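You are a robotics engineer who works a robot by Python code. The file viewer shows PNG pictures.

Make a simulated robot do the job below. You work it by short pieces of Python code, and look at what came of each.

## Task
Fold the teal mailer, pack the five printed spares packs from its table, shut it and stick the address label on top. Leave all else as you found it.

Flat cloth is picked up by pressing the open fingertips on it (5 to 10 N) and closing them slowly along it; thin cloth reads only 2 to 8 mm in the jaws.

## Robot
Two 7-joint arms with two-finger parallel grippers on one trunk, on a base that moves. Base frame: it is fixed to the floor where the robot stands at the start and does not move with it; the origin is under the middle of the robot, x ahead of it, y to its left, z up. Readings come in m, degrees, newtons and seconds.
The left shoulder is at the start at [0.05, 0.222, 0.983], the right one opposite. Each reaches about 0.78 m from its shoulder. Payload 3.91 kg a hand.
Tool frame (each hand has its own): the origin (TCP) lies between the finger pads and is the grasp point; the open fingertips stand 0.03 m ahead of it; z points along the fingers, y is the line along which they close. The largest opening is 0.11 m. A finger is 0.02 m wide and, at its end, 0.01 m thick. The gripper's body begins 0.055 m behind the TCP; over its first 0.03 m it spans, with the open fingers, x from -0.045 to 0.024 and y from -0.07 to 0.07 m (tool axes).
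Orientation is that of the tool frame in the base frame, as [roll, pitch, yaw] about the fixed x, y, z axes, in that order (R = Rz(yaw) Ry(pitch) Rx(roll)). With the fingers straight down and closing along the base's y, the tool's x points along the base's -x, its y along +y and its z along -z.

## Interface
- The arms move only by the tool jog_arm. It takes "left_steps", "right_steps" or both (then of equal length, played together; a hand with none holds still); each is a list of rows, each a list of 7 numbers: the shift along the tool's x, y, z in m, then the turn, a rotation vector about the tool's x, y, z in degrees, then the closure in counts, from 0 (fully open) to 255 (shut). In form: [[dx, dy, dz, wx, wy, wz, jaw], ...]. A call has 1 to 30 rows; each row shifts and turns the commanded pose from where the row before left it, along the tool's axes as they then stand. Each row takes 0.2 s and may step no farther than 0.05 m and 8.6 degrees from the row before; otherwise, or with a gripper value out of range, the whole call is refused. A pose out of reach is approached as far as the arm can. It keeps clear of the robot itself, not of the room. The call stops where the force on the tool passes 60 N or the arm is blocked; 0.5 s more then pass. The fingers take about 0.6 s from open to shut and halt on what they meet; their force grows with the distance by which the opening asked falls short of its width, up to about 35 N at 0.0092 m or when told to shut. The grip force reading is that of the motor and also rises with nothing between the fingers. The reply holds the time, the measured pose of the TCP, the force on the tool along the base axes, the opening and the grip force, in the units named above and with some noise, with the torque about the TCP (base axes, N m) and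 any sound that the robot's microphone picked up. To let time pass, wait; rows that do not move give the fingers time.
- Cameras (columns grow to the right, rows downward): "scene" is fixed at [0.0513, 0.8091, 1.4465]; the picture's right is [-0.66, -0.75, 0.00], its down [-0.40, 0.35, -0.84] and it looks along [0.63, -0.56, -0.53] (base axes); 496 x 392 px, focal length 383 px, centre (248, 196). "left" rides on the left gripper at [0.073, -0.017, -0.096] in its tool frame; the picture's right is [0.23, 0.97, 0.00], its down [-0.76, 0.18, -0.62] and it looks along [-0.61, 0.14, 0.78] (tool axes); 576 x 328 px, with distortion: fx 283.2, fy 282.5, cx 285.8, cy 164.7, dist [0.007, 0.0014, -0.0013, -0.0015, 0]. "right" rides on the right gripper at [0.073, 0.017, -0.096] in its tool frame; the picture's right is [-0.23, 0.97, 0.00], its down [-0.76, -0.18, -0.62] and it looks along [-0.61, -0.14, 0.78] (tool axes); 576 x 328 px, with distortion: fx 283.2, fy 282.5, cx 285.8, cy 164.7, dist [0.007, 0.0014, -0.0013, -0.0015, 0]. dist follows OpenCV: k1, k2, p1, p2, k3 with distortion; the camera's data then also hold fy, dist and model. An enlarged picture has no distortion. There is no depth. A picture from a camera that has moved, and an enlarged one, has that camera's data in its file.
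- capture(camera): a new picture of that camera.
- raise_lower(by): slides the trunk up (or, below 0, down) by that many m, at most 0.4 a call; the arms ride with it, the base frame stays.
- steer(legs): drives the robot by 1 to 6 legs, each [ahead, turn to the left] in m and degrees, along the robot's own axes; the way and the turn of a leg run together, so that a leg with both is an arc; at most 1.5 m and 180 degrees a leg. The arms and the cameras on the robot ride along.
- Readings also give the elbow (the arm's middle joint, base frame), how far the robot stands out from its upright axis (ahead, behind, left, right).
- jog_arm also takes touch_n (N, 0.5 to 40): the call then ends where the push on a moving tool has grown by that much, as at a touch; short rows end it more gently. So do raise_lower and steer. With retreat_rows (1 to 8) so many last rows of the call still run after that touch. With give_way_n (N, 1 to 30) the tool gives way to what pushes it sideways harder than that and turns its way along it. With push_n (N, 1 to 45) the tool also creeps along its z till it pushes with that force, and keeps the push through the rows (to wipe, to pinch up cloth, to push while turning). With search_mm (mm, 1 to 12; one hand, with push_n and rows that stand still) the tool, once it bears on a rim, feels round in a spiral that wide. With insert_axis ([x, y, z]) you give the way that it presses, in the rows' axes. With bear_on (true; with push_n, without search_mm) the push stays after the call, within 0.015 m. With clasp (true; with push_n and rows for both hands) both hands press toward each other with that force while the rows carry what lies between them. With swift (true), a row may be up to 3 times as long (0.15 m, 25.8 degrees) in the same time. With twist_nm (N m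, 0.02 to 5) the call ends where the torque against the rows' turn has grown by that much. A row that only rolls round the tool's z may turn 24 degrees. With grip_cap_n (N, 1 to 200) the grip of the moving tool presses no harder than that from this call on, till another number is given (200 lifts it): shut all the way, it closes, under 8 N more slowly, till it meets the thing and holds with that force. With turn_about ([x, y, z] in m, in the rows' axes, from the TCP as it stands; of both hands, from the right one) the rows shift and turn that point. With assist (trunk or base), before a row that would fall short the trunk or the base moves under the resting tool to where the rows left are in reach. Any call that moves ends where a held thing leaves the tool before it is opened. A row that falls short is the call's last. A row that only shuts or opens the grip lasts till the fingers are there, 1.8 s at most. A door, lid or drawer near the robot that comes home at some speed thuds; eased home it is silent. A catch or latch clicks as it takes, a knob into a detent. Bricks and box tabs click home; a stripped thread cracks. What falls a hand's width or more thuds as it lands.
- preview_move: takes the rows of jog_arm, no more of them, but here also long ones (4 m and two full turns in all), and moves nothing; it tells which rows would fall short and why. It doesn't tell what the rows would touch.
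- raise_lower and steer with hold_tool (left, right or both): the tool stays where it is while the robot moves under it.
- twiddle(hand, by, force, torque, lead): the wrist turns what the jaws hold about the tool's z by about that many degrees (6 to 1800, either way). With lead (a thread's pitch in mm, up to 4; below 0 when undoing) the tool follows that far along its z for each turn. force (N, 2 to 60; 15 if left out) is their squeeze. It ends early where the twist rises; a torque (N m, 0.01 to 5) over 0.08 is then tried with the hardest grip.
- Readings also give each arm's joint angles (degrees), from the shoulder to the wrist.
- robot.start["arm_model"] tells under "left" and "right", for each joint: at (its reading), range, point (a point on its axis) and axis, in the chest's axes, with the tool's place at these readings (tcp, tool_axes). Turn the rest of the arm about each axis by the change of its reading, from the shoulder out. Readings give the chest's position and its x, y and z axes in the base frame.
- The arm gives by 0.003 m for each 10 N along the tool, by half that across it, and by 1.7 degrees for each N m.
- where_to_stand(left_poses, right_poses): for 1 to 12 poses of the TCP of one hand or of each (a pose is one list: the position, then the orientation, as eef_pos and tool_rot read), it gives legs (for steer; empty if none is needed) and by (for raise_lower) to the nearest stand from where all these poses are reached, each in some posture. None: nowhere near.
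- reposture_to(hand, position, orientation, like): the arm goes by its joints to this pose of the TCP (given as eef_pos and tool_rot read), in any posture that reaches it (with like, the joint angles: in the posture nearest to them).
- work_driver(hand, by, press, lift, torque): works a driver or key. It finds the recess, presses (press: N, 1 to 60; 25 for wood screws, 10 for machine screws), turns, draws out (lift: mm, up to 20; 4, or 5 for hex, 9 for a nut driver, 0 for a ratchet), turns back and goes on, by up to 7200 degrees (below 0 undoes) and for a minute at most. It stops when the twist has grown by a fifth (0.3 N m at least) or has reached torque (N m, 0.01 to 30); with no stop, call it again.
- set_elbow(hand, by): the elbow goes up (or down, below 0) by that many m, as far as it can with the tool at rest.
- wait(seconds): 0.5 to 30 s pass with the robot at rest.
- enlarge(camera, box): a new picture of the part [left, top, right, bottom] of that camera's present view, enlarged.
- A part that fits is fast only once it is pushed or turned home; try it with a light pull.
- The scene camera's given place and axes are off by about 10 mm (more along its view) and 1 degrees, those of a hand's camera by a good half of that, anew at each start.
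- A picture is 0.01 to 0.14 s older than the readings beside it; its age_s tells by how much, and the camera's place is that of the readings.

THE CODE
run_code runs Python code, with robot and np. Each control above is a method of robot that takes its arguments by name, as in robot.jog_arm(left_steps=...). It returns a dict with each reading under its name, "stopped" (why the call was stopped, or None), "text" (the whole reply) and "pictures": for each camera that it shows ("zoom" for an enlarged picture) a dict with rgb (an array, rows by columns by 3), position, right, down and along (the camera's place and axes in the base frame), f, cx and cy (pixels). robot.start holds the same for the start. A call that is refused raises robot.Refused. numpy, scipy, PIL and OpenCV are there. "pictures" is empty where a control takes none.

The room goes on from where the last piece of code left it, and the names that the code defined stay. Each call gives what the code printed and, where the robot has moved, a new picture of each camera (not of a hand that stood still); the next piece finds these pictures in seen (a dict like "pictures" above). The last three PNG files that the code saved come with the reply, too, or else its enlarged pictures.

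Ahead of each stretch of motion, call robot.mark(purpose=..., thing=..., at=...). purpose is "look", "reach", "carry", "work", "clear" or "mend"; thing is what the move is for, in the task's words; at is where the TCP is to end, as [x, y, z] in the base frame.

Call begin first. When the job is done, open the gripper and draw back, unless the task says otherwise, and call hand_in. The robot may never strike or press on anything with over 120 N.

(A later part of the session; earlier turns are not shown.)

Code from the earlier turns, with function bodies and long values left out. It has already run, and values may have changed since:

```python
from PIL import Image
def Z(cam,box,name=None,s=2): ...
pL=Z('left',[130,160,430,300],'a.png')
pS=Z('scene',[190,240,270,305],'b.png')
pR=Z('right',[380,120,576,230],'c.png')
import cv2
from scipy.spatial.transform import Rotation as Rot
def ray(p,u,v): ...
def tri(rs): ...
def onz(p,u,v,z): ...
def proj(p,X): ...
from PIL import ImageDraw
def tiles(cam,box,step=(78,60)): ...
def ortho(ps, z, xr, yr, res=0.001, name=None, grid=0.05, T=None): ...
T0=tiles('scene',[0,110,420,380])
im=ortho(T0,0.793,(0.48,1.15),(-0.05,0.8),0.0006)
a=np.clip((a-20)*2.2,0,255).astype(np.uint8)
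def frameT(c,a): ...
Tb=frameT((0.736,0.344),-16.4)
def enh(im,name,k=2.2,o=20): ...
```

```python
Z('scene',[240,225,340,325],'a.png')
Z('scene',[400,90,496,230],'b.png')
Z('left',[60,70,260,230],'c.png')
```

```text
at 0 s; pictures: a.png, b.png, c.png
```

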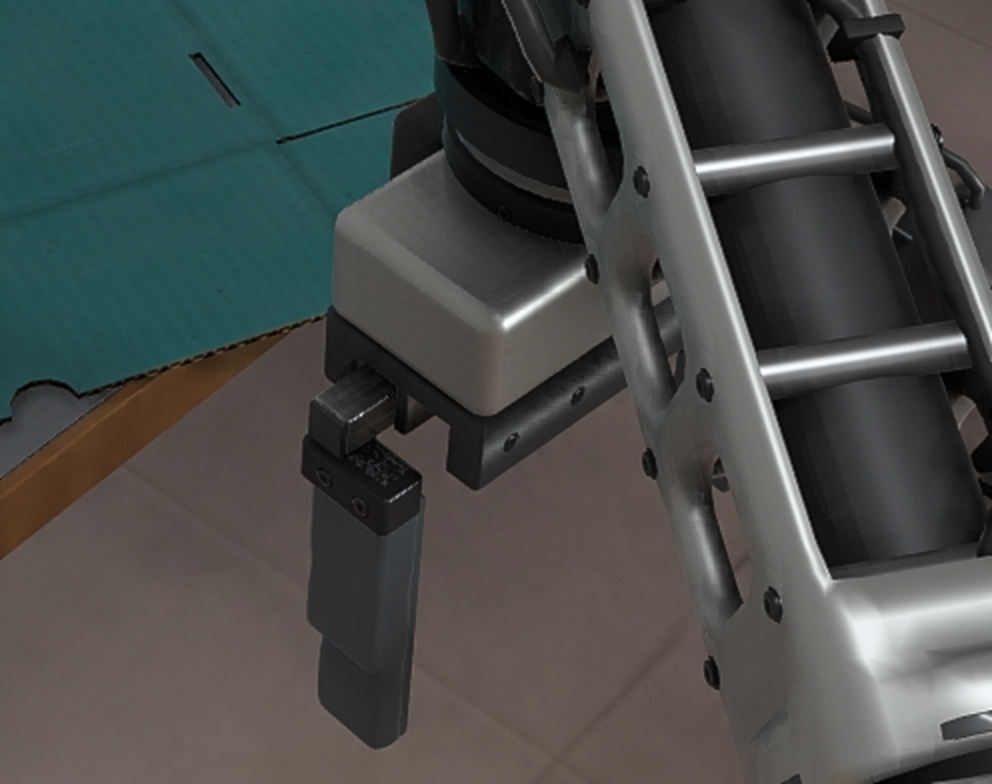

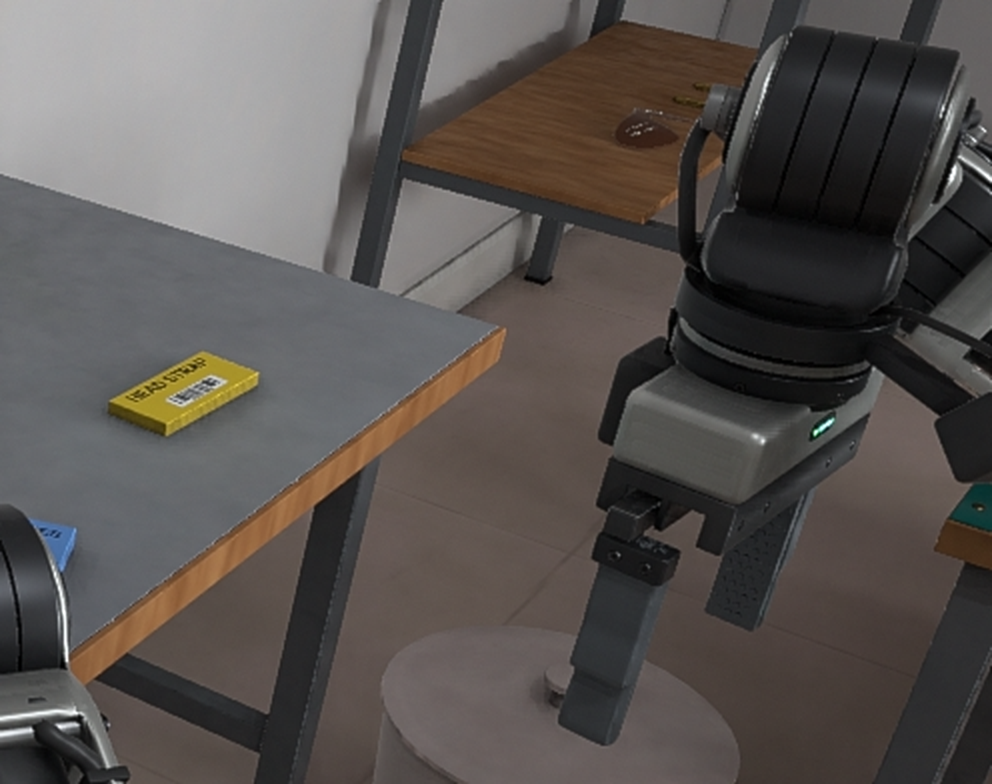

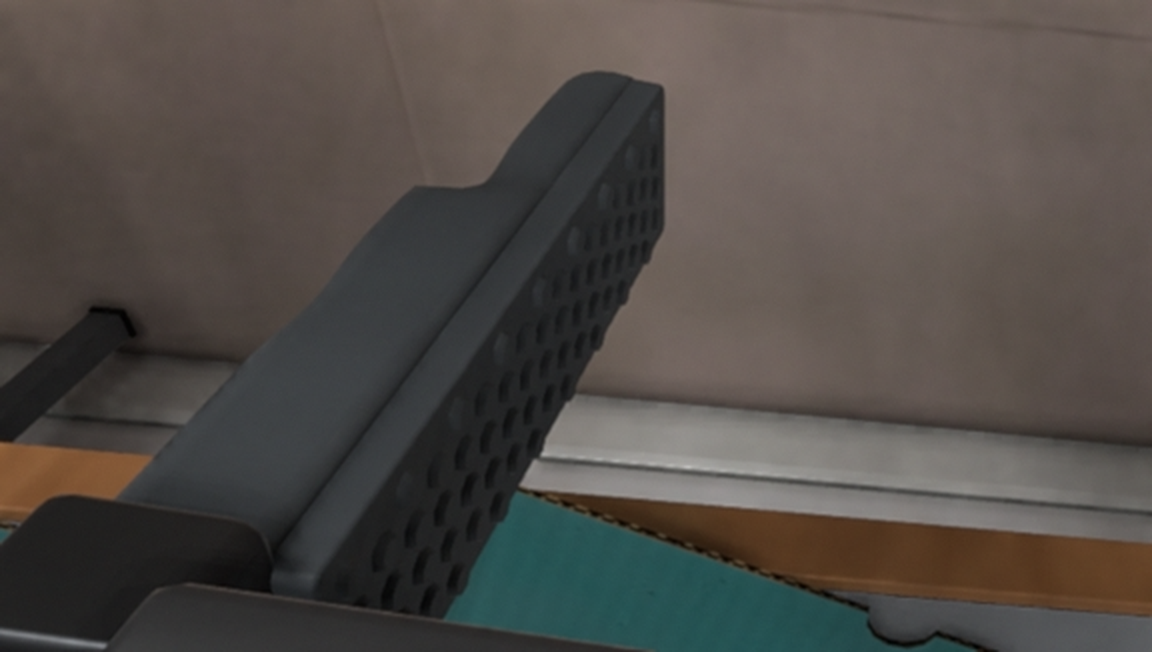

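```python
S0=robot.start['pictures']
for nm,c,uv in [('left wall',"left",(463,195)),('left wall',"left",(548,50)),('leg FL','left',(344,64)),('leg BL','left',(319,173)),('leg BR','left',(45,147)),('leg FR','right',(176,122)),('leg','right',(90,38)),('leg FL r','right',(472,23)),('leg BR r','right',(228,200)),('bin','right',(105,110)),('obj','scene',(170,390))]:
    print(nm,onz(S0[c],*uv,0.0))
Z('scene',[100,300,260,392],'a.png')
Z('scene',[300,230,496,392],'b.png')
Image.fromarray(S0['left']['rgb']).resize((1152,656),Image.LANCZOS).save('c.png')
```

```text
left wall [1.0639 1.5012 0.    ]
left wall [0.3668 1.3555 0.    ]
leg FL [0.5734 0.6759 0.    ]
leg BL [1.0897 0.7428 0.    ]
leg BR [ 1.222  -0.4757  0.    ]
leg FR [ 0.7159 -0.5608  0.    ]
leg [ 0.3233 -0.7032  0.    ]
leg FL r [0.5848 0.6527 0.    ]
leg BR r [ 1.2351 -0.5091  0.    ]
bin [ 0.5936 -0.8303  0.    ]
obj [0.8993 0.466  0.    ]
at 0 s; pictures: a.png, b.png, c.png
```

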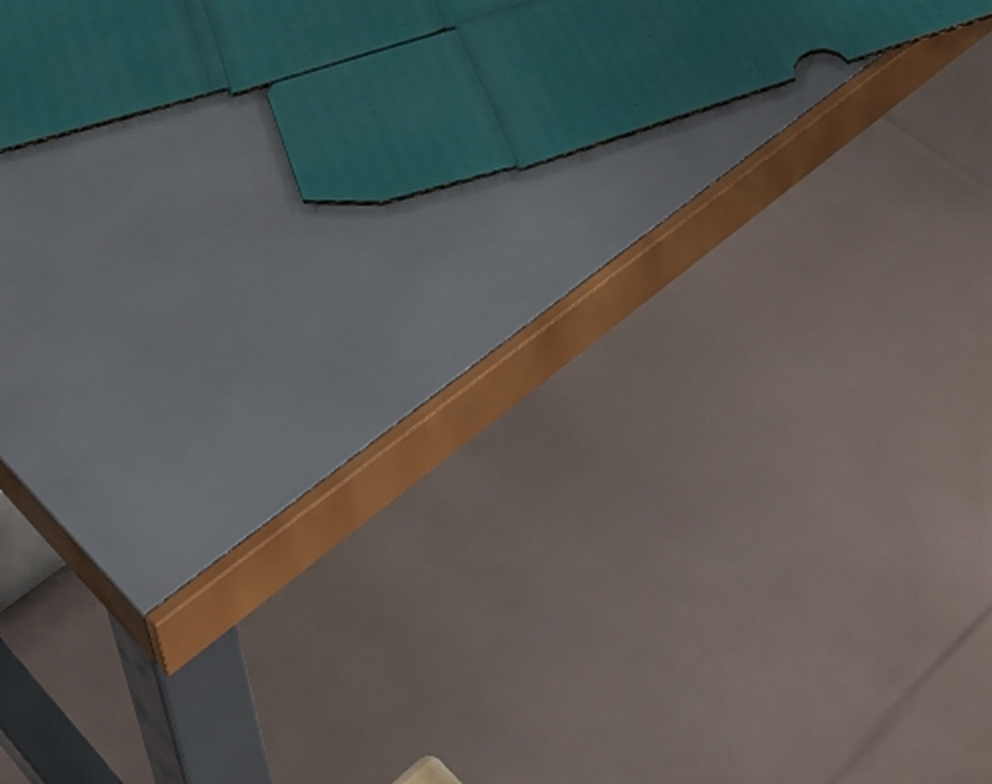

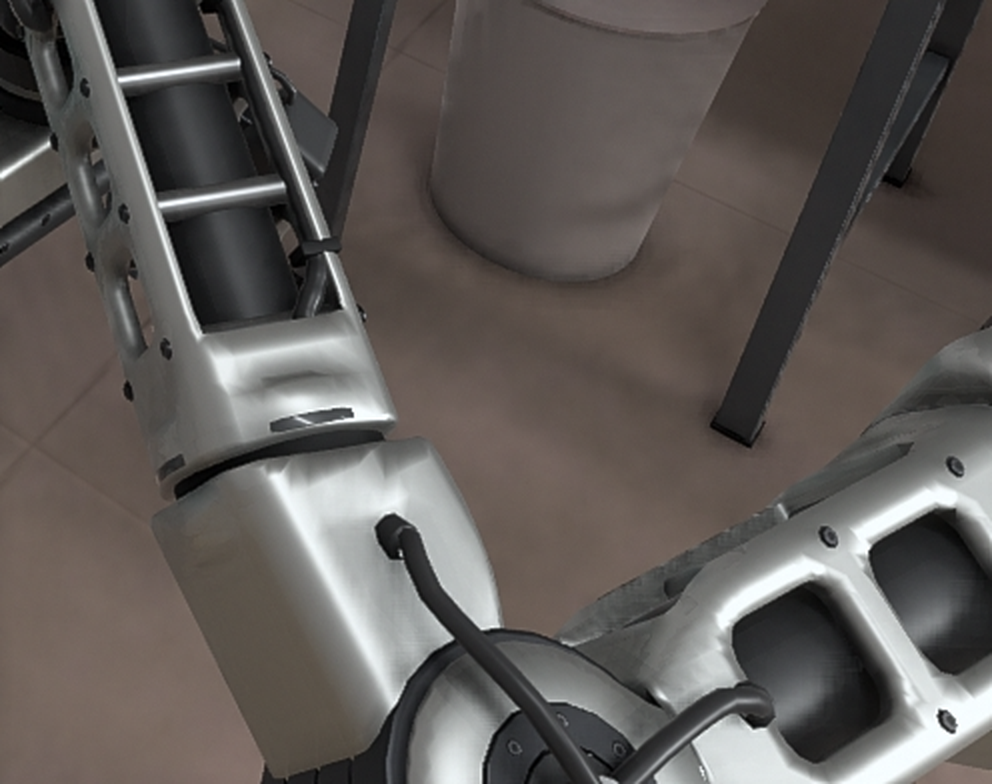

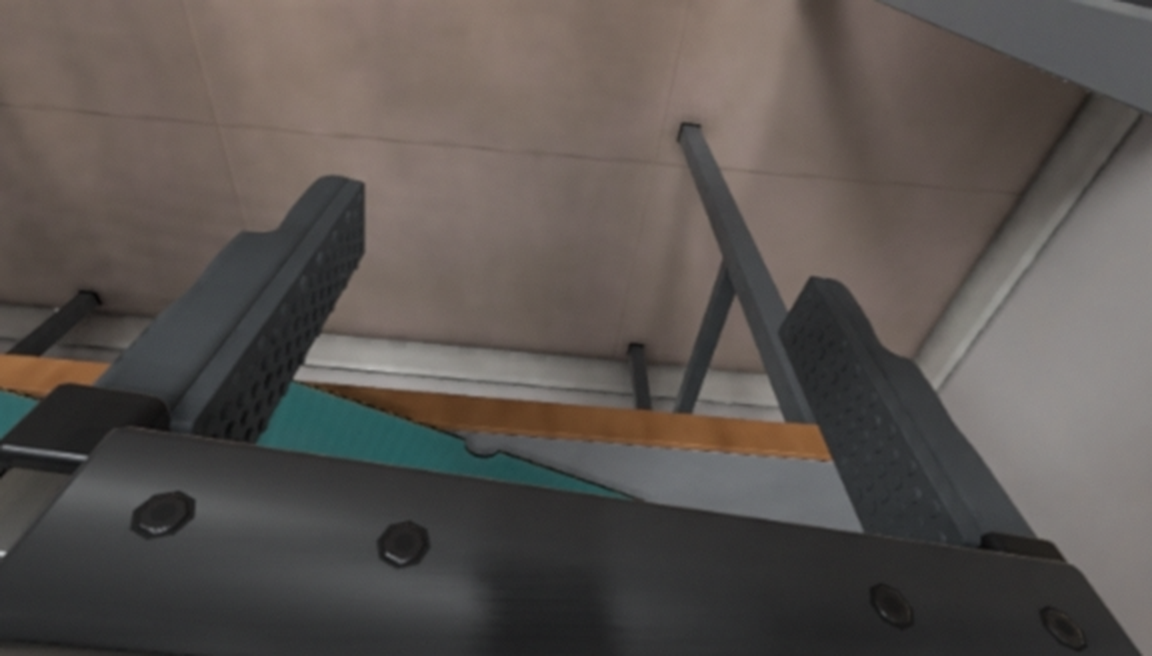

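```python
Z('left',[380,0,576,110],'a.png')
Z('scene',[140,360,200,392],'b.png')
for uv in [(440,0),(500,27),(575,55)]:
    print([onz(S0['left'],*uv,z) for z in (0.9,0.75,0.5,0)])
print([onz(S0['scene'],169,388,z) for z in (1.2,1.0,0.9,0.75,0.5,0)])
for z in (1.2,1.0,0.9,0.75,0.6,0.5,0.3): print(z,proj(S0['left'],onz(S0['scene'],169,388,z)),proj(S0['right'],onz(S0['scene'],169,388,z)))
Z('right',[400,0,576,110],'c.png')
```

```text
[array([0.2814, 0.4543, 0.9   ]), array([0.2868, 0.5288, 0.75  ]), array([0.2959, 0.6529, 0.5   ]), array([0.3141, 0.9012, 0.    ])]
[array([0.2846, 0.4847, 0.9   ]), array([0.2938, 0.594 , 0.75  ]), array([0.3091, 0.7763, 0.5   ]), array([0.3397, 1.1408, 0.    ])]
[array([0.2872, 0.5255, 0.9   ]), array([0.2994, 0.6815, 0.75  ]), array([0.3197, 0.9416, 0.5   ]), array([0.3603, 1.4617, 0.    ])]
[array([0.1975, 0.7504, 1.2   ]), array([0.316 , 0.7028, 1.    ]), array([0.3753, 0.6789, 0.9   ]), array([0.4643, 0.6432, 0.75  ]), array([0.6125, 0.5837, 0.5   ]), array([0.9089, 0.4646, 0.    ])]
1.2 [-683.2108 -123.62  ] [-1280.2016   321.8044]
1.0 [1386.9608  408.7613] [64552.7598 -9319.9893]
0.9 [650.0562 227.475 ] [1639.871   -70.0429]
0.75 [442.2691 174.5586] [802.1589  58.0414]
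0.6 [364.6143 154.6096] [615.2617  84.9645]
0.5 [335.0411 146.9913] [550.176   94.1422]
0.3 [298.5167 137.5671] [473.0019 104.9053]
at 0 s; pictures: a.png, b.png, c.png
```

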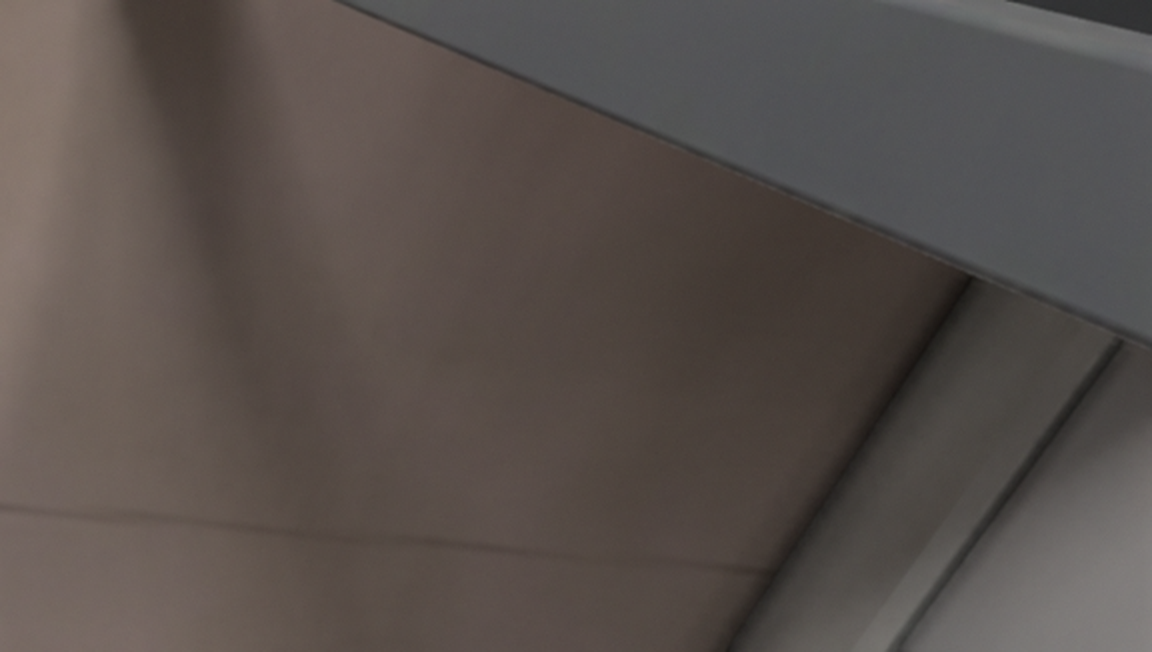

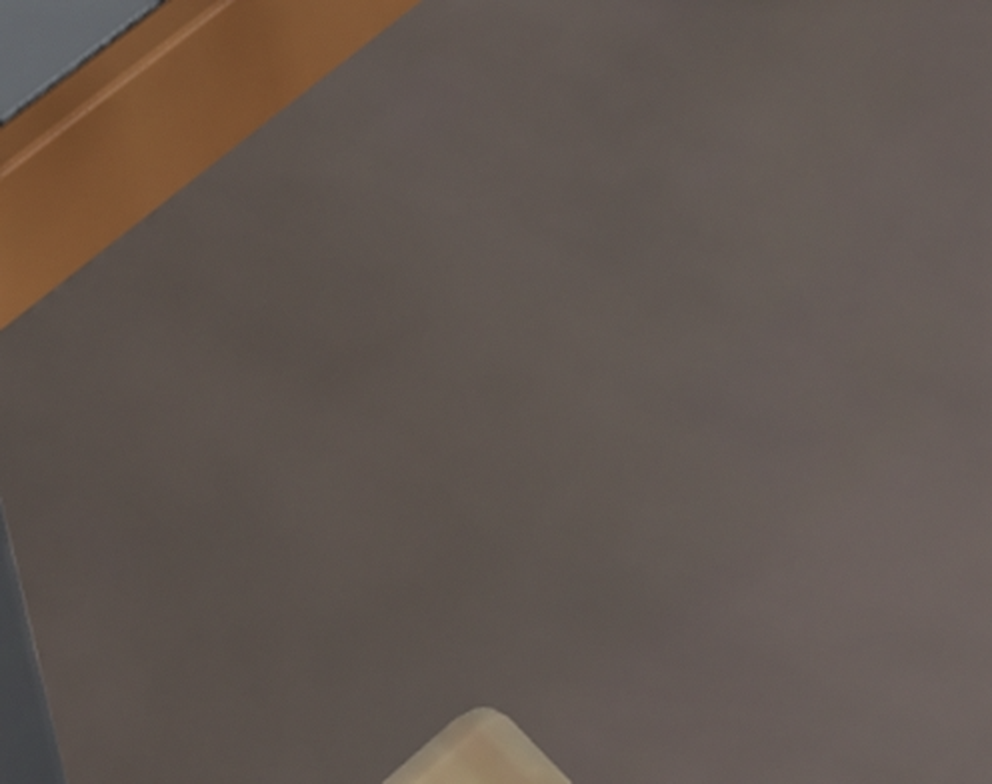

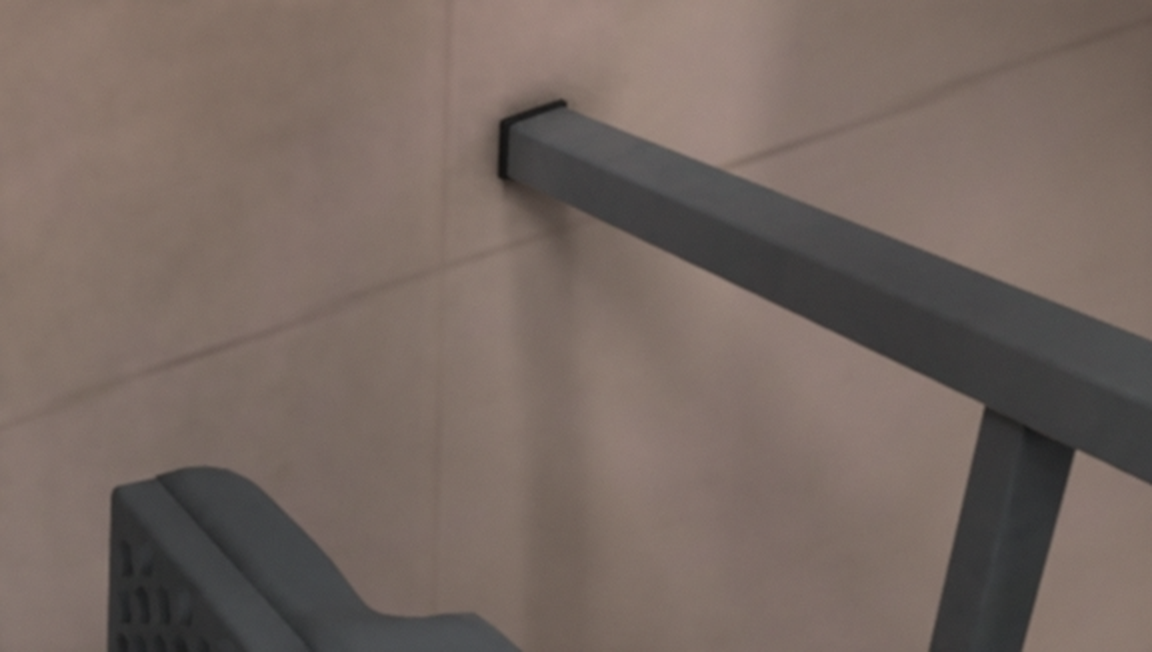

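```python
pz=robot.enlarge(camera='scene',box=[140,360,200,392])['pictures']['zoom']
for z in (1.0,):
    c=onz(pz,484/2,700/2,z); a=onz(pz,385/2,783/2,z); b=onz(pz,572/2,783/2,z)
    print(c,np.degrees(np.arctan2(*(a-c)[1::-1])),np.degrees(np.arctan2(*(b-c)[1::-1])))
AM=robot.start['arm_model']
def rodr(a,t):
    K=np.array([[0,-a[2],a[1]],[a[2],0,-a[0]],[-a[1],a[0],0]])
    return np.eye(3)+np.sin(t)*K+(1-np.cos(t))*K@K
def fk(h,q):
    m=AM[h]; R=np.eye(3); t=np.zeros(3); pts=[];axs=[]
    for i in range(7):
        a=np.array(m['axis'][i],float);a/=np.linalg.norm(a); p=np.array(m['point'][i])
        pts.append(R@p+t); axs.append(R@a)
        Ri=rodr(a,np.radians(q[i]-m['at'][i])); t=R@(p-Ri@p)+t; R=R@Ri
    return R@np.array(m['tcp'])+t, R@np.array(m['tool_axes']).T, np.array(pts),np.array(axs)
for h in AM:
    p,R,pts,axs=fk(h,AM[h]['at']); print(h,np.linalg.norm(pts[3]-pts[1]),np.linalg.norm(pts[5]-pts[3]),np.linalg.norm(p-pts[5]))
    p,R,pts,axs=fk(h,[0,0,0,0,0,0,0]); print(p,R,pts,axs,sep='\n')
```

```text
[0.317  0.7018 1.    ] 94.39149548669901 -171.67065216099405
left 0.29826271976229274 0.2886288447123745 0.19
[ 0.0499  0.2223 -0.7755]
[[-1.     -0.0003  0.0001]
 [-0.0003  1.      0.0001]
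 [-0.0001  0.0001 -1.    ]]
[[ 0.05    0.1578  0.    ]
 [ 0.05    0.2222  0.    ]
 [ 0.05    0.2222 -0.0893]
 [ 0.07    0.2222 -0.2976]
 [ 0.0499  0.2222 -0.3897]
 [ 0.0499  0.2223 -0.5855]
 [ 0.0499  0.2223 -0.6405]]
[[ 0.     -1.      0.    ]
 [ 1.      0.     -0.0001]
 [ 0.0001 -0.0001  1.    ]
 [ 0.0001 -1.     -0.0001]
 [-0.     -0.0001  1.    ]
 [ 0.0002 -1.     -0.0001]
 [-0.0001 -0.0001  1.    ]]
right 0.29822987777887044 0.2886863522925876 0.19
[ 0.0499 -0.2223 -0.7756]
[[-1.      0.     -0.    ]
 [ 0.      1.     -0.0001]
 [ 0.     -0.0001 -1.    ]]
[[ 0.05   -0.1578  0.    ]
 [ 0.05   -0.2222  0.    ]
 [ 0.0499 -0.2222 -0.0893]
 [ 0.0699 -0.2223 -0.2976]
 [ 0.0499 -0.2223 -0.3897]
 [ 0.0499 -0.2223 -0.5856]
 [ 0.0499 -0.2223 -0.6406]]
[[ 0.     -1.      0.    ]
 [-1.      0.     -0.    ]
 [-0.      0.     -1.    ]
 [ 0.     -1.     -0.    ]
 [ 0.      0.     -1.    ]
 [-0.     -1.      0.    ]
 [-0.     -0.0001 -1.    ]]
at 0 s; pictures: 052_zoom.png
```

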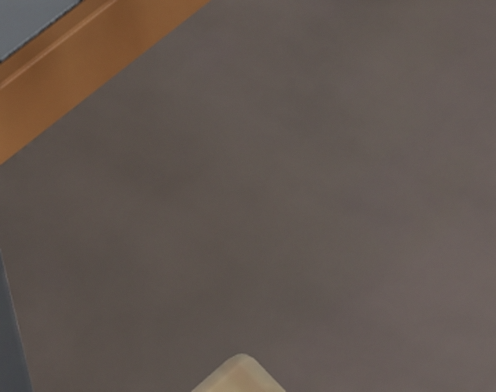

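```python
from scipy.spatial.transform import Slerp
from scipy.optimize import least_squares
ST=dict(robot.start)
def upd(r):
    for k,v in r.items():
        if k not in('pictures',): ST[k]=v
    return r
def pose(h):
    return np.array(ST[h+'_eef_pos'],float), Rot.from_euler('xyz',ST[h+'_tool_rot'],degrees=True).as_matrix()
def nrm(v): v=np.array(v,float); return v/np.linalg.norm(v)
def Rzy(z,y):
    z=nrm(z); y=np.array(y,float); y=nrm(y-z*(y@z)); return np.stack([np.cross(y,z),y,z],1)
def Rzx(z,x):
    z=nrm(z); x=np.array(x,float); x=nrm(x-z*(x@z)); return np.stack([x,np.cross(z,x),z],1)
def Rz(a): return Rot.from_euler('z',a,degrees=True).as_matrix()
def Rx(a): return Rot.from_euler('x',a,degrees=True).as_matrix()
def Ry(a): return Rot.from_euler('y',a,degrees=True).as_matrix()
def jaw(g): return float(np.clip(255*(1-g/0.11),0,255))
def torows(p0,R0,seq):
    rows=[]
    for p,R,g in seq:
        rows.append([float(x) for x in (R0.T@(p-p0))]+[float(x) for x in Rot.from_matrix(R0.T@R).as_rotvec(degrees=True)]+[round(jaw(g))])
        p0,R0=p,R
    return rows
def prev(h,seq):
    r=robot.preview_move(**{h+'_steps':torows(*pose(h),seq)}); return r['text']
D0=Rzx([0,0,-1],[-1,0,0])
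print(prev('right',[(np.array([0.275-0.02*i,0.04,1.01]),D0,0.11) for i in range(1,10)]))
print(prev('right',[(np.array([0.275,0.04,0.7]),D0,0.11)]+[(np.array([0.275-0.02*i,0.04,0.7]),D0,0.11) for i in range(1,10)]))
print(prev('right',[(np.array([0.275,0.04,0.8]),D0,0.11),(np.array([0.275,0.04,0.8]),Rz(90)@D0,0.11)]+[(np.array([0.275-0.02*i,0.04,0.8]),Rz(90)@D0,0.11) for i in range(1,10)]))
```

```text
right hand would fall short: row 4, 5, 6, 7, 8, 9 (row 4: the arm would meet the robot's body; short by 0.017 m and 0.0 degrees; no clear posture reaches the last pose from here; it does with the base -0.2 m ahead and 0.0 to the left; with assist the robot looks for a place from which the rows are in reach)
right hand would fall short: row 5, 6, 7, 8, 9, 10 (row 5: the arm would meet the robot's body; short by 0.006 m and 0.0 degrees; no clear posture reaches the last pose from here; it does with the base -0.2 m ahead and 0.0 to the left; with assist the robot looks for a place from which the rows are in reach)
right hand would fall short: row 8, 9, 10, 11 (row 8: the arm would meet the robot's body; short by 0.016 m and 0.0 degrees; no clear posture reaches the last pose from here; it does with the base -0.1 m ahead and 0.0 to the left; with assist the robot looks for a place from which the rows are in reach)
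at 0 s; pictures: scene
```

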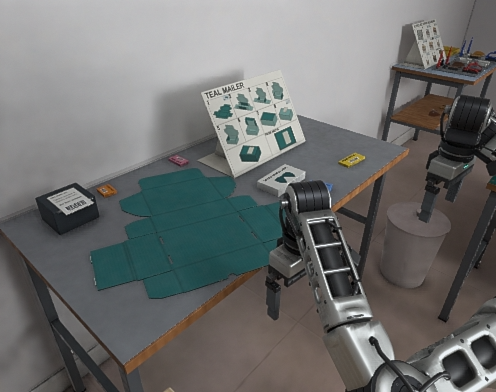

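```python
RNG=np.array(AM['left']['range'])
def ik(h,p,R,q0,w=0.02,qn=None,it=60):
    q=np.array(q0,float); qn=q.copy() if qn is None else np.array(qn,float)
    for k in range(it):
        pp,RR,pts,axs=fk(h,q)
        e=np.r_[p-pp,0.2*Rot.from_matrix(R@RR.T).as_rotvec()]
        J=np.vstack([np.cross(axs,pp-pts).T,0.2*axs.T])
        qr=np.radians(q); lo=np.radians(RNG[:,0]); hi=np.radians(RNG[:,1])
        push=np.clip(lo+0.2-qr,0,None)-np.clip(qr-(hi-0.2),0,None)
        Ji=J.T@np.linalg.inv(J@J.T+1e-5*np.eye(6))
        dq=Ji@e+(np.eye(7)-Ji@J)@(w*np.radians(qn-q)+0.5*push)
        dq*=min(1,0.25/max(1e-9,np.abs(dq).max()))
        q=np.clip(q+np.degrees(dq),RNG[:,0],RNG[:,1])
        if np.linalg.norm(e)<1e-4 and np.abs(dq).max()<2e-3: break
    pp,RR,pts,axs=fk(h,q)
    return q,np.linalg.norm(p-pp)+0.2*np.linalg.norm(Rot.from_matrix(R@RR.T).as_rotvec()),pts
def ikw(h,p,R,stand,q0,**k):
    c=np.array([stand[0],stand[1],stand[3]]); Rc=Rz(stand[2])
    q,e,pts=ik(h,Rc.T@(p-c),Rc.T@R,q0,**k)
    return q,e,pts@Rc.T+c
ZT=0.790
class Fr:
    def __init__(s,x,y,a): s.c=np.array([x,y,ZT]); s.a=a; s.R=Rz(a)
    def p(s,*v): return s.c+s.R@np.array(v[0] if len(v)==1 else v,float)
    def inv(s,P): return (np.asarray(P)-s.c)@s.R
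    def tip(s,t,Rl,g=0.0):
        R=s.R@Rl; return (s.p(t)-0.03*R[:,2],R,g)
    def T(s): return lambda P:P@s.R.T+np.array([s.c[0],s.c[1],0])
B0=Fr(0.736,0.346,-16.4)
def test(h,poses,stand,q0):
    q=q0
    for nm,(p,R,g) in poses:
        q,e,pts=ikw(h,p,R,stand,q,it=150,w=0.0)
        print('  %-10s e=%.3f'%(nm,e),np.round(q),'elb',np.round(pts[3],2),'d=%.2f'%np.linalg.norm(pts[5]-pts[1]))
B1=Fr(0.69,0.365,-8)
Lp=[('press',B0.tip((0.0,0.03,0.003),D0)),('fear',B0.tip((-0.09,0.18,0.04),D0)),
    ('under',B1.tip((0.155,0.11,0.08),Rzx([0,-1,-0.35],[0,0,1]))),('back120',B1.tip((0.05,0.11,0.07),Rzx([0,-1,-0.5],[0,0,1]))),
    ('bear',B1.tip((0.10,0.18,0.04),Rx(-45)@D0)),('side',B1.tip((0,0.28,0.01),Rx(-42)@D0)),('sidein',B1.tip((0,0.12,0.03),D0))]
CR=Rzx([0,0,-1],[0,-1,0])
Rp=[('pre',B0.tip((-0.125,-0.10,-0.02),Ry(-35)@CR)),('pinch',B0.tip((-0.08,-0.08,0.03),CR)),('lift',B1.tip((-0.08,-0.08,0.16),CR)),('down',B1.tip((-0.08,-0.08,0.03),CR)),
    ('bear',B1.tip((0.10,-0.18,0.04),Rx(45)@D0)),('side',B1.tip((0,-0.28,0.01),Rx(42)@D0)),('sidein',B1.tip((0,-0.12,0.03),D0))]
for stand in [(0.27,0.27,-8,1.13),(0.29,0.25,0,1.13),(0.29,0.27,-8,1.18)]:
    print(stand)
    test('left',Lp,stand,AM['left']['at']); test('right',Rp,stand,AM['right']['at'])
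```

```text
(0.27, 0.27, -8, 1.13)
  press      e=0.000 [ 76.  39. -93.  95.  78. -80.  49.] elb [0.61 0.62 1.07] d=0.43
  fear       e=0.000 [ 78.  72. -92. 111.  82. -79.  32.] elb [0.5  0.74 1.11] d=0.36
  under      e=0.010 [  70.   26.  -70.    2.  142. -106.   64.] elb [0.62 0.56 1.04] d=0.59
  back120    e=1.485 [ -66.  -23. -145.    2.   63.  -50. -172.] elb [0.08 0.39 1.04] d=0.59
  bear       e=0.000 [ 70.  55. -85.  52. 134. -81. -14.] elb [0.56 0.69 1.07] d=0.54
  side       e=0.000 [ 62.  72. -86.  59. 135. -81. -26.] elb [0.49 0.74 1.08] d=0.53
  sidein     e=0.000 [ 78.  62. -93. 110.  80. -80.  50.] elb [0.54 0.71 1.1 ] d=0.37
  pre        e=0.000 [  81.  -13. -121.  108.   48.  -92.   51.] elb [0.58 0.09 1.08] d=0.38
  pinch      e=0.000 [  86.    1. -103.   92.   85.  -78.   10.] elb [0.58 0.02 1.1 ] d=0.44
  lift       e=0.000 [ 98.   3. -90. 101.  98. -89.   8.] elb [0.58 0.01 1.17] d=0.40
  down       e=0.000 [  86.    1. -104.   99.   84.  -77.    9.] elb [0.58 0.02 1.11] d=0.41
  bear       e=0.000 [ 68.  34. -84.  79. 112. -52.  29.] elb [ 0.51 -0.14  1.04] d=0.48
  side       e=0.000 [ 62.  58. -87. 104. 109. -47.  28.] elb [ 0.41 -0.22  1.05] d=0.39
  sidein     e=0.000 [ 83.   8. -99.  89.  83. -80.  82.] elb [ 0.58 -0.02  1.09] d=0.44
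(0.29, 0.25, 0, 1.13)
  press      e=0.000 [ 76.  32. -93.  93.  78. -80.  45.] elb [0.59 0.62 1.07] d=0.43
  fear       e=0.000 [ 79.  64. -92. 108.  82. -80.  29.] elb [0.49 0.73 1.1 ] d=0.38
  under      e=0.023 [  71.   19.  -69.    2.  138. -107.   64.] elb [0.61 0.55 1.04] d=0.59
  back120    e=0.875 [  70.  -23.  -85.    2.  134. -115.  -66.] elb [0.59 0.34 1.04] d=0.59
  bear       e=1.024 [  62.  -23.  -88.    2.  141. -115. -172.] elb [0.58 0.34 1.01] d=0.59
  side       e=1.135 [  75.   -5.  -32.   16.  152. -111. -171.] elb [0.63 0.44 1.07] d=0.59
  sidein     e=0.463 [  94.   54. -114.  116.   71.  -66. -172.] elb [0.53 0.7  1.14] d=0.34
  pre        e=0.000 [  81.  -13. -122.  111.   51.  -96.   60.] elb [0.62 0.11 1.07] d=0.37
  pinch      e=0.000 [  86.    7. -103.  100.   84.  -77.   20.] elb [0.64 0.01 1.11] d=0.41
  lift       e=0.000 [ 99.   7. -90. 108.  99. -88.  19.] elb [0.63 0.01 1.18] d=0.38
  down       e=0.000 [  87.    5. -104.  106.   83.  -77.   20.] elb [0.64 0.02 1.11] d=0.38
  bear       e=0.000 [ 68.  47. -87.  94. 108. -44.  38.] elb [ 0.54 -0.18  1.05] d=0.43
  side       e=0.000 [ 61.  71. -91. 116. 105. -38.  34.] elb [ 0.44 -0.25  1.07] d=0.35
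  sidein     e=0.000 [ 80.  16. -96. 100.  79. -83.  93.] elb [ 0.63 -0.04  1.08] d=0.41
(0.29, 0.27, -8, 1.18)
  press      e=0.000 [ 71.  39. -96.  95.  73. -74.  51.] elb [0.62 0.62 1.1 ] d=0.42
  fear       e=0.000 [ 73.  72. -96. 112.  76. -72.  34.] elb [0.51 0.74 1.15] d=0.36
  under      e=0.010 [  64.   25.  -74.    2.  146. -104.   59.] elb [0.63 0.56 1.06] d=0.59
  back120    e=1.463 [ -66.  -23. -144.    2.   62.  -48. -172.] elb [0.1  0.39 1.09] d=0.59
  bear       e=1.070 [  49.  -23.  -59.    2.  140. -115. -172.] elb [0.56 0.32 1.01] d=0.59
  side       e=1.321 [ -17.  -23. -127.    2.   71.  -45. -172.] elb [0.26 0.37 0.93] d=0.59
  sidein     e=0.461 [ 110.   49. -145.  111.   89.  -47. -172.] elb [0.6  0.67 1.23] d=0.36
  pre        e=0.000 [  70.  -13. -126.  104.   39.  -93.   51.] elb [0.58 0.09 1.07] d=0.39
  pinch      e=0.000 [  79.    1. -105.   92.   78.  -75.   13.] elb [0.6  0.02 1.12] d=0.43
  lift       e=0.000 [ 91.   2. -93. 105.  91. -87.  13.] elb [0.6  0.01 1.19] d=0.39
  down       e=0.000 [  79.    1. -107.   99.   76.  -75.   12.] elb [0.6  0.02 1.12] d=0.41
  bear       e=0.000 [ 61.  34. -83.  79. 109. -49.  26.] elb [ 0.51 -0.14  1.06] d=0.48
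  side       e=0.000 [ 54.  58. -86. 102. 106. -43.  24.] elb [ 0.42 -0.22  1.08] d=0.40
  sidein     e=0.000 [ 74.   9. -98.  91.  74. -80.  84.] elb [ 0.59 -0.02  1.1 ] d=0.44
at 0 s; pictures: none, as the robot has not moved
```

```python
CMD={h:pose(h) for h in('left','right')}; GAP={'left':0.11,'right':0.11}
def ang(R0,R1): return np.degrees(np.linalg.norm(Rot.from_matrix(R0.T@R1).as_rotvec()))
def slerp(R0,R1,t): return R0@Rot.from_rotvec(t*Rot.from_matrix(R0.T@R1).as_rotvec()).as_matrix()
def cur(h): return (CMD[h][0].copy(),CMD[h][1].copy(),GAP[h])
def line(a,b,step=0.035,n=None,rs=7.5):
    if n is None: n=max(1,int(np.ceil(max(np.linalg.norm(b[0]-a[0])/step,ang(a[1],b[1])/rs)-1e-9)))
    return [(a[0]+(b[0]-a[0])*t,slerp(a[1],b[1],t),a[2]+(b[2]-a[2])*t) for t in np.arange(1,n+1)/n]
def smooth(a,seq,k=1):
    s=[a]+list(seq)
    for _ in range(k):
        o=[s[0]]
        for i in range(1,len(s)-1):
            o.append((0.25*s[i-1][0]+0.5*s[i][0]+0.25*s[i+1][0],slerp(s[i][1],slerp(s[i-1][1],s[i+1][1],0.5),0.5),s[i][2]))
        s=o+[s[-1]]
    return s[1:]
def path(a,wps,step=0.035,sm=1):
    if isinstance(a,str): a=cur(a)
    seq=[];c=a
    for w in wps:
        seq+=line(c,w[:3],w[3] if len(w)>3 else step); c=w[:3]
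    return smooth(a,seq,sm) if sm else seq
def resamp(a,seq,n):
    s=[a]+list(seq); out=[]
    for t in np.arange(1,n+1)/n*(len(s)-1):
        i=min(int(t),len(s)-2); f=t-i
        out.append((s[i][0]*(1-f)+s[i+1][0]*f,slerp(s[i][1],s[i+1][1],f),s[i][2]*(1-f)+s[i+1][2]*f))
    return out
BF=B0
def rep(r,hands=('left','right')):
    print('t',r.get('time'),'stopped:',r.get('stopped'))
    for h in hands:
        p,R=pose(h)
        print(' ',h,'tcp',p,'tipB',BF.inv(p+0.03*R[:,2]),'dev mm',np.round(1000*(p-CMD[h][0]),1),'deg %.1f'%ang(R,CMD[h][1]),'gap',ST[h+'_finger_gap'],'gF',ST[h+'_gripper_force'])
        print('      F_B',np.round(np.array(ST[h+'_ft_force'])@BF.R,1),'T_B',np.round(np.array(ST[h+'_torque'])@BF.R,2),'q',np.round(ST[h+'_joint angles']),'elb',np.round(ST[h+'_elbow'],2))
    known=('time','left_','right_','trunk travel','robot x','stands out','chest ')
    ex=[l for l in r['text'].split('\n') if not l.startswith(known)]
    if ex: print('  >>',' | '.join(ex))
def sync(*hs):
    for h in (hs or ('left','right')): CMD[h]=pose(h)
def go(L=None,R=None,quiet=False,**kw):
    seqs={h:list(s) for h,s in(('left',L),('right',R)) if s is not None}
    n=max(len(s) for s in seqs.values())
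    for h,s in seqs.items(): s+= [s[-1]]*(n-len(s))
    nc=int(np.ceil(n/30)); m=int(np.ceil(n/nc))
    for i in range(0,n,m):
        args={h+'_steps':torows(*CMD[h],s[i:i+m]) for h,s in seqs.items()}
        r=upd(robot.jog_arm(**args,**kw))
        for h,s in seqs.items():
            e=s[i:i+m][-1]; CMD[h]=(e[0].copy(),e[1].copy()); GAP[h]=e[2]
        if not quiet or r['stopped']: rep(r,tuple(seqs))
        if r['stopped']:
            sync(*seqs); break
    return r
def pv(L=None,R=None):
    args={}
    seqs={h:list(s) for h,s in(('left',L),('right',R)) if s is not None}
    n=max(len(s) for s in seqs.values())
    for h,s in seqs.items():
        s+=[s[-1]]*(n-len(s))
        if n>30: s=resamp(cur(h),s,30)
        args[h+'_steps']=torows(*CMD[h],s)
    print(n,'rows:',robot.preview_move(**args)['text'])
def stand(): 
    c=ST['chest position']; return (c[0],c[1],np.degrees(np.arctan2(ST['chest axes'][0][1],ST['chest axes'][0][0])),c[2])
def sim(h,seq,st=None,q=None,every=4):
    st=st or stand(); q=ST[h+'_joint angles'] if q is None else q
    for i,(p,R,g) in enumerate(seq):
        q,e,pts=ikw(h,p,R,st,q,w=0.0)
        if i%every==0 or i==len(seq)-1 or e>0.002: print('  ',i,'e=%.3f'%e,np.round(q),'elb',np.round(pts[3],2),'d=%.2f'%np.linalg.norm(pts[5]-pts[1]))
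    return q
Lt=path('left',[(np.array([0.40,0.03,0.87]),Rz(-10)@D0,0.0)])
Rt=path('right',[(np.array([0.30,-0.20,0.87]),Rz(-10)@CR,0.045)])
n=max(len(Lt),len(Rt)); Lt=resamp(cur('left'),Lt,n); Rt=resamp(cur('right'),Rt,n)
pv(Lt,Rt); sim('left',Lt); sim('right',Rt)
```

```text
12 rows: every row is in reach
   0 e=0.000 [ 119.   79.  -96.  111.  104. -109.   33.] elb [0.12 0.51 1.02] d=0.37
   4 e=0.000 [ 120.   61. -102.  117.  109.  -96.   51.] elb [0.19 0.47 1.06] d=0.34
   8 e=0.000 [ 115.   38. -102.  111.  110.  -87.   63.] elb [0.27 0.39 1.08] d=0.36
   11 e=0.000 [ 112.   20. -101.  100.  109.  -84.   67.] elb [0.32 0.31 1.09] d=0.41
   0 e=0.000 [ 114.   10.  -71.  104.  119. -104.   95.] elb [ 0.32 -0.25  1.11] d=0.39
   4 e=0.000 [ 106.   26.  -71.  120.  116. -104.   66.] elb [ 0.31 -0.34  1.06] d=0.33
   8 e=0.000 [  97.   44.  -71.  131.  110. -104.   30.] elb [ 0.27 -0.42  1.02] d=0.28
   11 e=0.000 [  90.   59.  -71.  135.  103. -103.   -3.] elb [ 0.22 -0.47  0.99] d=0.26
at 0 s; pictures: scene
```

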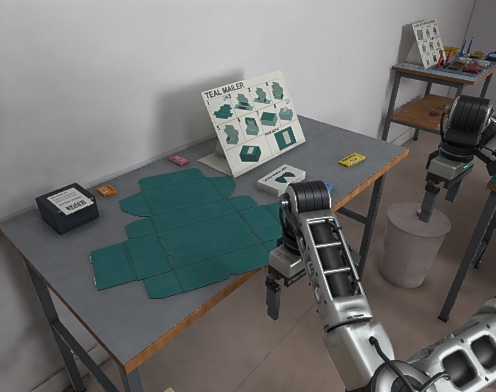

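```python
robot.mark(purpose='reach',thing='teal mailer',at=[0.745,0.395,0.86])
r=upd(robot.raise_lower(by=0.10)); sync(); rep(r)
Lt=path('left',[(np.array([0.42,0.05,0.98]),Rz(-10)@D0,0.0)])
Rt=path('right',[(np.array([0.28,-0.13,0.96]),Rz(-10)@CR,0.045)])
n=max(len(Lt),len(Rt)); Lt=resamp(cur('left'),Lt,n); Rt=resamp(cur('right'),Rt,n)
pv(Lt,Rt)
r=go(Lt,Rt)
print(r['text'])
```

```text
t 1.8 stopped: None
  left tcp [0.349  0.4077 1.0336] tipB [-0.3887 -0.0501  0.2136] dev mm [0. 0. 0.] deg 0.0 gap 0.1099 gF 0.1
      F_B [ 0.1 -0.2 -0.3] T_B [ 0.   -0.04 -0.03] q [ 100.   81.  -73.  107.  100. -115.   28.] elb [0.11 0.51 1.1 ]
  right tcp [0.2769 0.0422 1.1126] tipB [-0.3546 -0.4211  0.2926] dev mm [0. 0. 0.] deg 0.0 gap 0.1099 gF 0.0
      F_B [-0.4 -0.1 -0.4] T_B [ 0.02 -0.03 -0.01] q [ 108.    2.  -64.   99.  114. -112.  106.] elb [ 0.33 -0.22  1.19]
11 rows: every row is in reach
t 4.5 stopped: None
  left tcp [0.4214 0.0495 0.9807] tipB [-0.2182 -0.3731  0.1607] dev mm [ 1.4 -0.5  0.7] deg 0.4 gap 0.0001 gF 26.9
      F_B [ 0.  -0.5  0.3] T_B [-0.03  0.   -0.01] q [  95.   22.  -80.   97.   96. -101.   66.] elb [0.33 0.32 1.11]
  right tcp [ 0.2798 -0.1309  0.9587] tipB [-0.3029 -0.5863  0.1387] dev mm [-0.2 -0.9 -1.3] deg 0.1 gap 0.0453 gF 0.2
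      F_B [-0.2 -0.4 -0.7] T_B [0.02 0.01 0.01] q [  92.   44.  -76.  136.  102. -100.   14.] elb [ 0.28 -0.41  1.1 ]
  >> left joints allow a turn about the tool's z of: [230.0, -110.0] | right joints allow a turn about the tool's z of: [160.0, -180.0]
time: 4.5
left_eef_pos: [0.4214, 0.0495, 0.9807]
left_tool_rot: [179.7, -0.1, 170.2]
left_ft_force: [-0.1, -0.5, 0.3]
left_torque: [-0.03, 0.01, -0.01]
left_finger_gap: 0.0001
left_gripper_force: 26.9
left_joint angles: [95.3, 22.3, -80.4, 96.9, 96.3, -101.2, 65.8]
left_elbow: [0.328, 0.3177, 1.113]
right_eef_pos: [0.2798, -0.1309, 0.9587]
right_tool_rot: [-179.9, 0.0, -100.0]
right_ft_force: [-0.3, -0.3, -0.7]
right_torque: [0.02, 0.0, 0.01]
right_finger_gap: 0.0453
right_gripper_force: 0.2
right_joint angles: [91.8, 44.0, -75.6, 136.4, 102.2, -99.7, 13.5]
right_elbow: [0.2786, -0.4149, 1.0987]
left joints allow a turn about the tool's z of: [230.0, -110.0]
right joints allow a turn about the tool's z of: [160.0, -180.0]
trunk travel left (down, up): [-0.325, 0.157]
robot x, y, heading: [0.0006, 0.0016, 0.1]
stands out: [0.468, 0.293, 0.378, 0.479]
chest position: [0.0002, -0.0002, 1.0856]
chest axes: [[1.0, 0.0001, 0.0001], [-0.0001, 1.0, -0.0005], [-0.0001, 0.0005, 1.0]]
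at 4 s; pictures: scene, right, left
```

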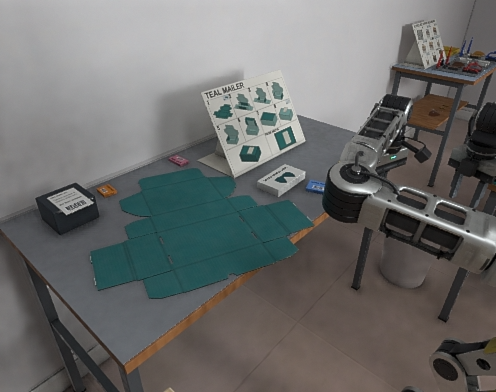

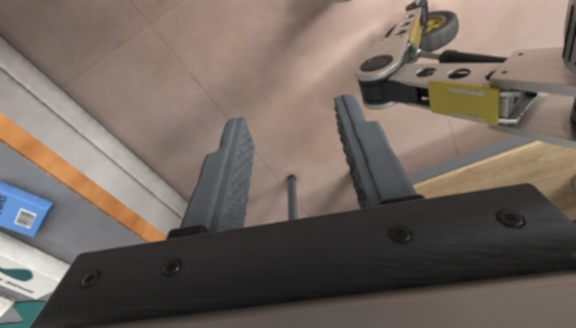

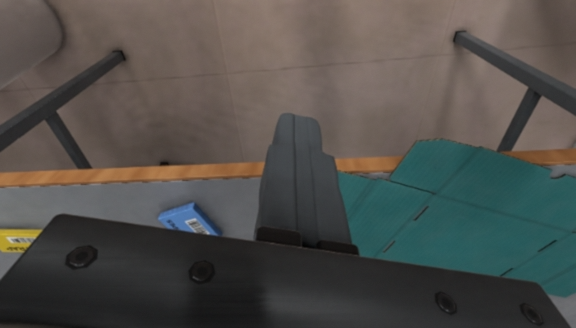

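```python
P1={k:v for k,v in seen.items()}
T1=tiles('scene',[0,110,420,380])
enh(ortho(T1,0.793,(0.45,0.95),(-0.45,0.45),0.0007),'a.png',1.6,10)
Z('right',[330,0,576,200],'b.png')
pl=Z('left',[330,110,576,260])
enh(ortho([pl],0.793,(0.45,0.95),(-0.45,0.45),0.0007),'c.png',1.6,10)
```

```text
at 4 s; pictures: a.png, b.png, c.png
```

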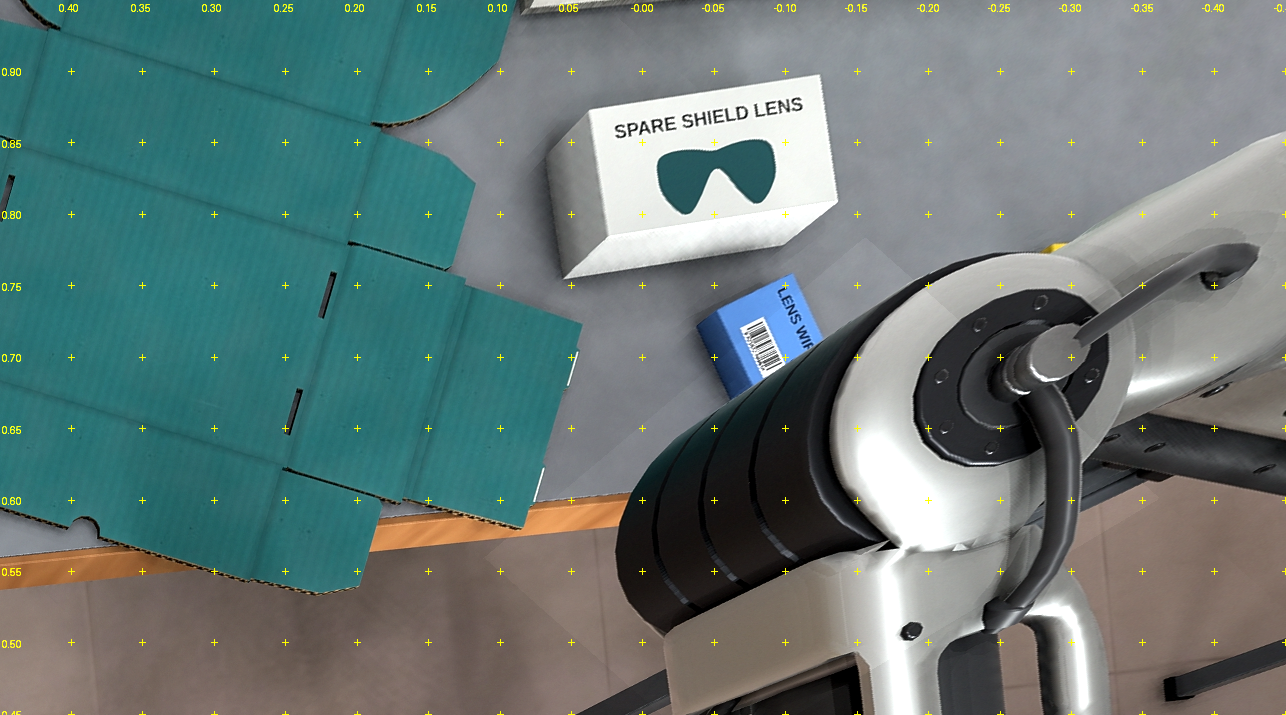

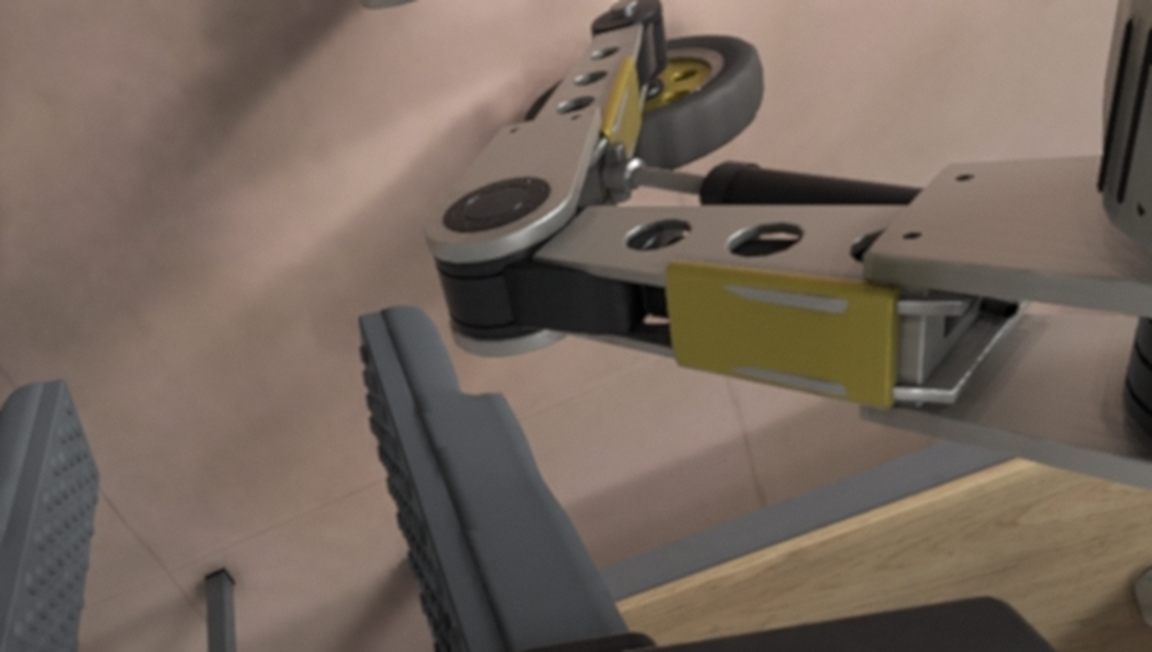

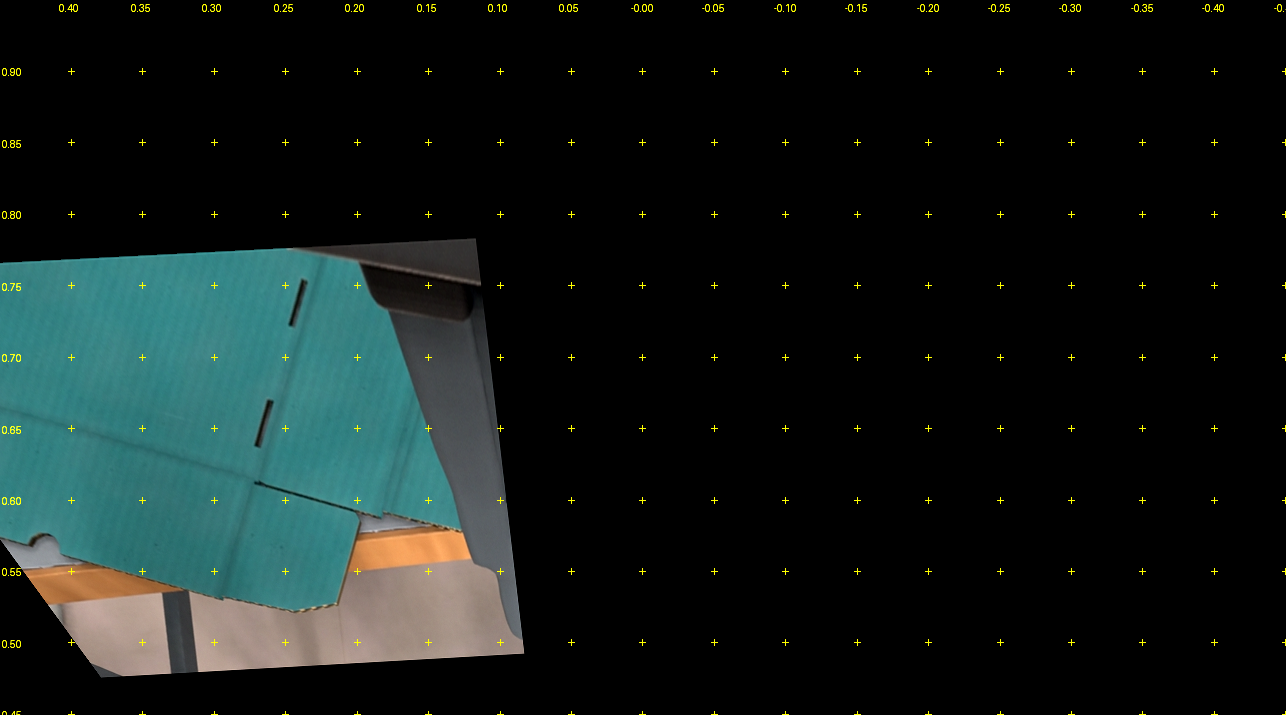

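```python
pr=robot.enlarge(camera='right',box=[330,0,576,200])['pictures']['zoom']
for uv in [(620/2,602/2),(1030/2,460/2),(605/2,570/2),(940/2,447/2),(1140/2,580/2)]:
    o,d=ray(pr,*uv); print(uv,[o+d*(y-o[1])/d[1] for y in (0.55,0.62,0.69,0.76)])
print(onz(pr,218/2,572/2,0))
Z('right',[400,100,576,220],'a.png')
```

```text
(310.0, 301.0) [array([0.112 , 0.55  , 0.3658]), array([0.099 , 0.62  , 0.3015]), array([0.086 , 0.69  , 0.2372]), array([0.073 , 0.76  , 0.1729])]
(515.0, 230.0) [array([-0.2717,  0.55  ,  0.3328]), array([-0.3205,  0.62  ,  0.2654]), array([-0.3693,  0.69  ,  0.198 ]), array([-0.4181,  0.76  ,  0.1306])]
(302.5, 285.0) [array([0.1106, 0.55  , 0.3168]), array([0.0975, 0.62  , 0.248 ]), array([0.0843, 0.69  , 0.1791]), array([0.0712, 0.76  , 0.1102])]
(470.0, 223.5) [array([-0.2245,  0.55  ,  0.2822]), array([-0.2688,  0.62  ,  0.2101]), array([-0.3132,  0.69  ,  0.138 ]), array([-0.3576,  0.76  ,  0.0659])]
(570.0, 290.0) [array([-0.251 ,  0.55  ,  0.4936]), array([-0.2978,  0.62  ,  0.4412]), array([-0.3447,  0.69  ,  0.3888]), array([-0.3915,  0.76  ,  0.3364])]
[0.5873 0.648  0.    ]
at 4 s; pictures: a.png
```

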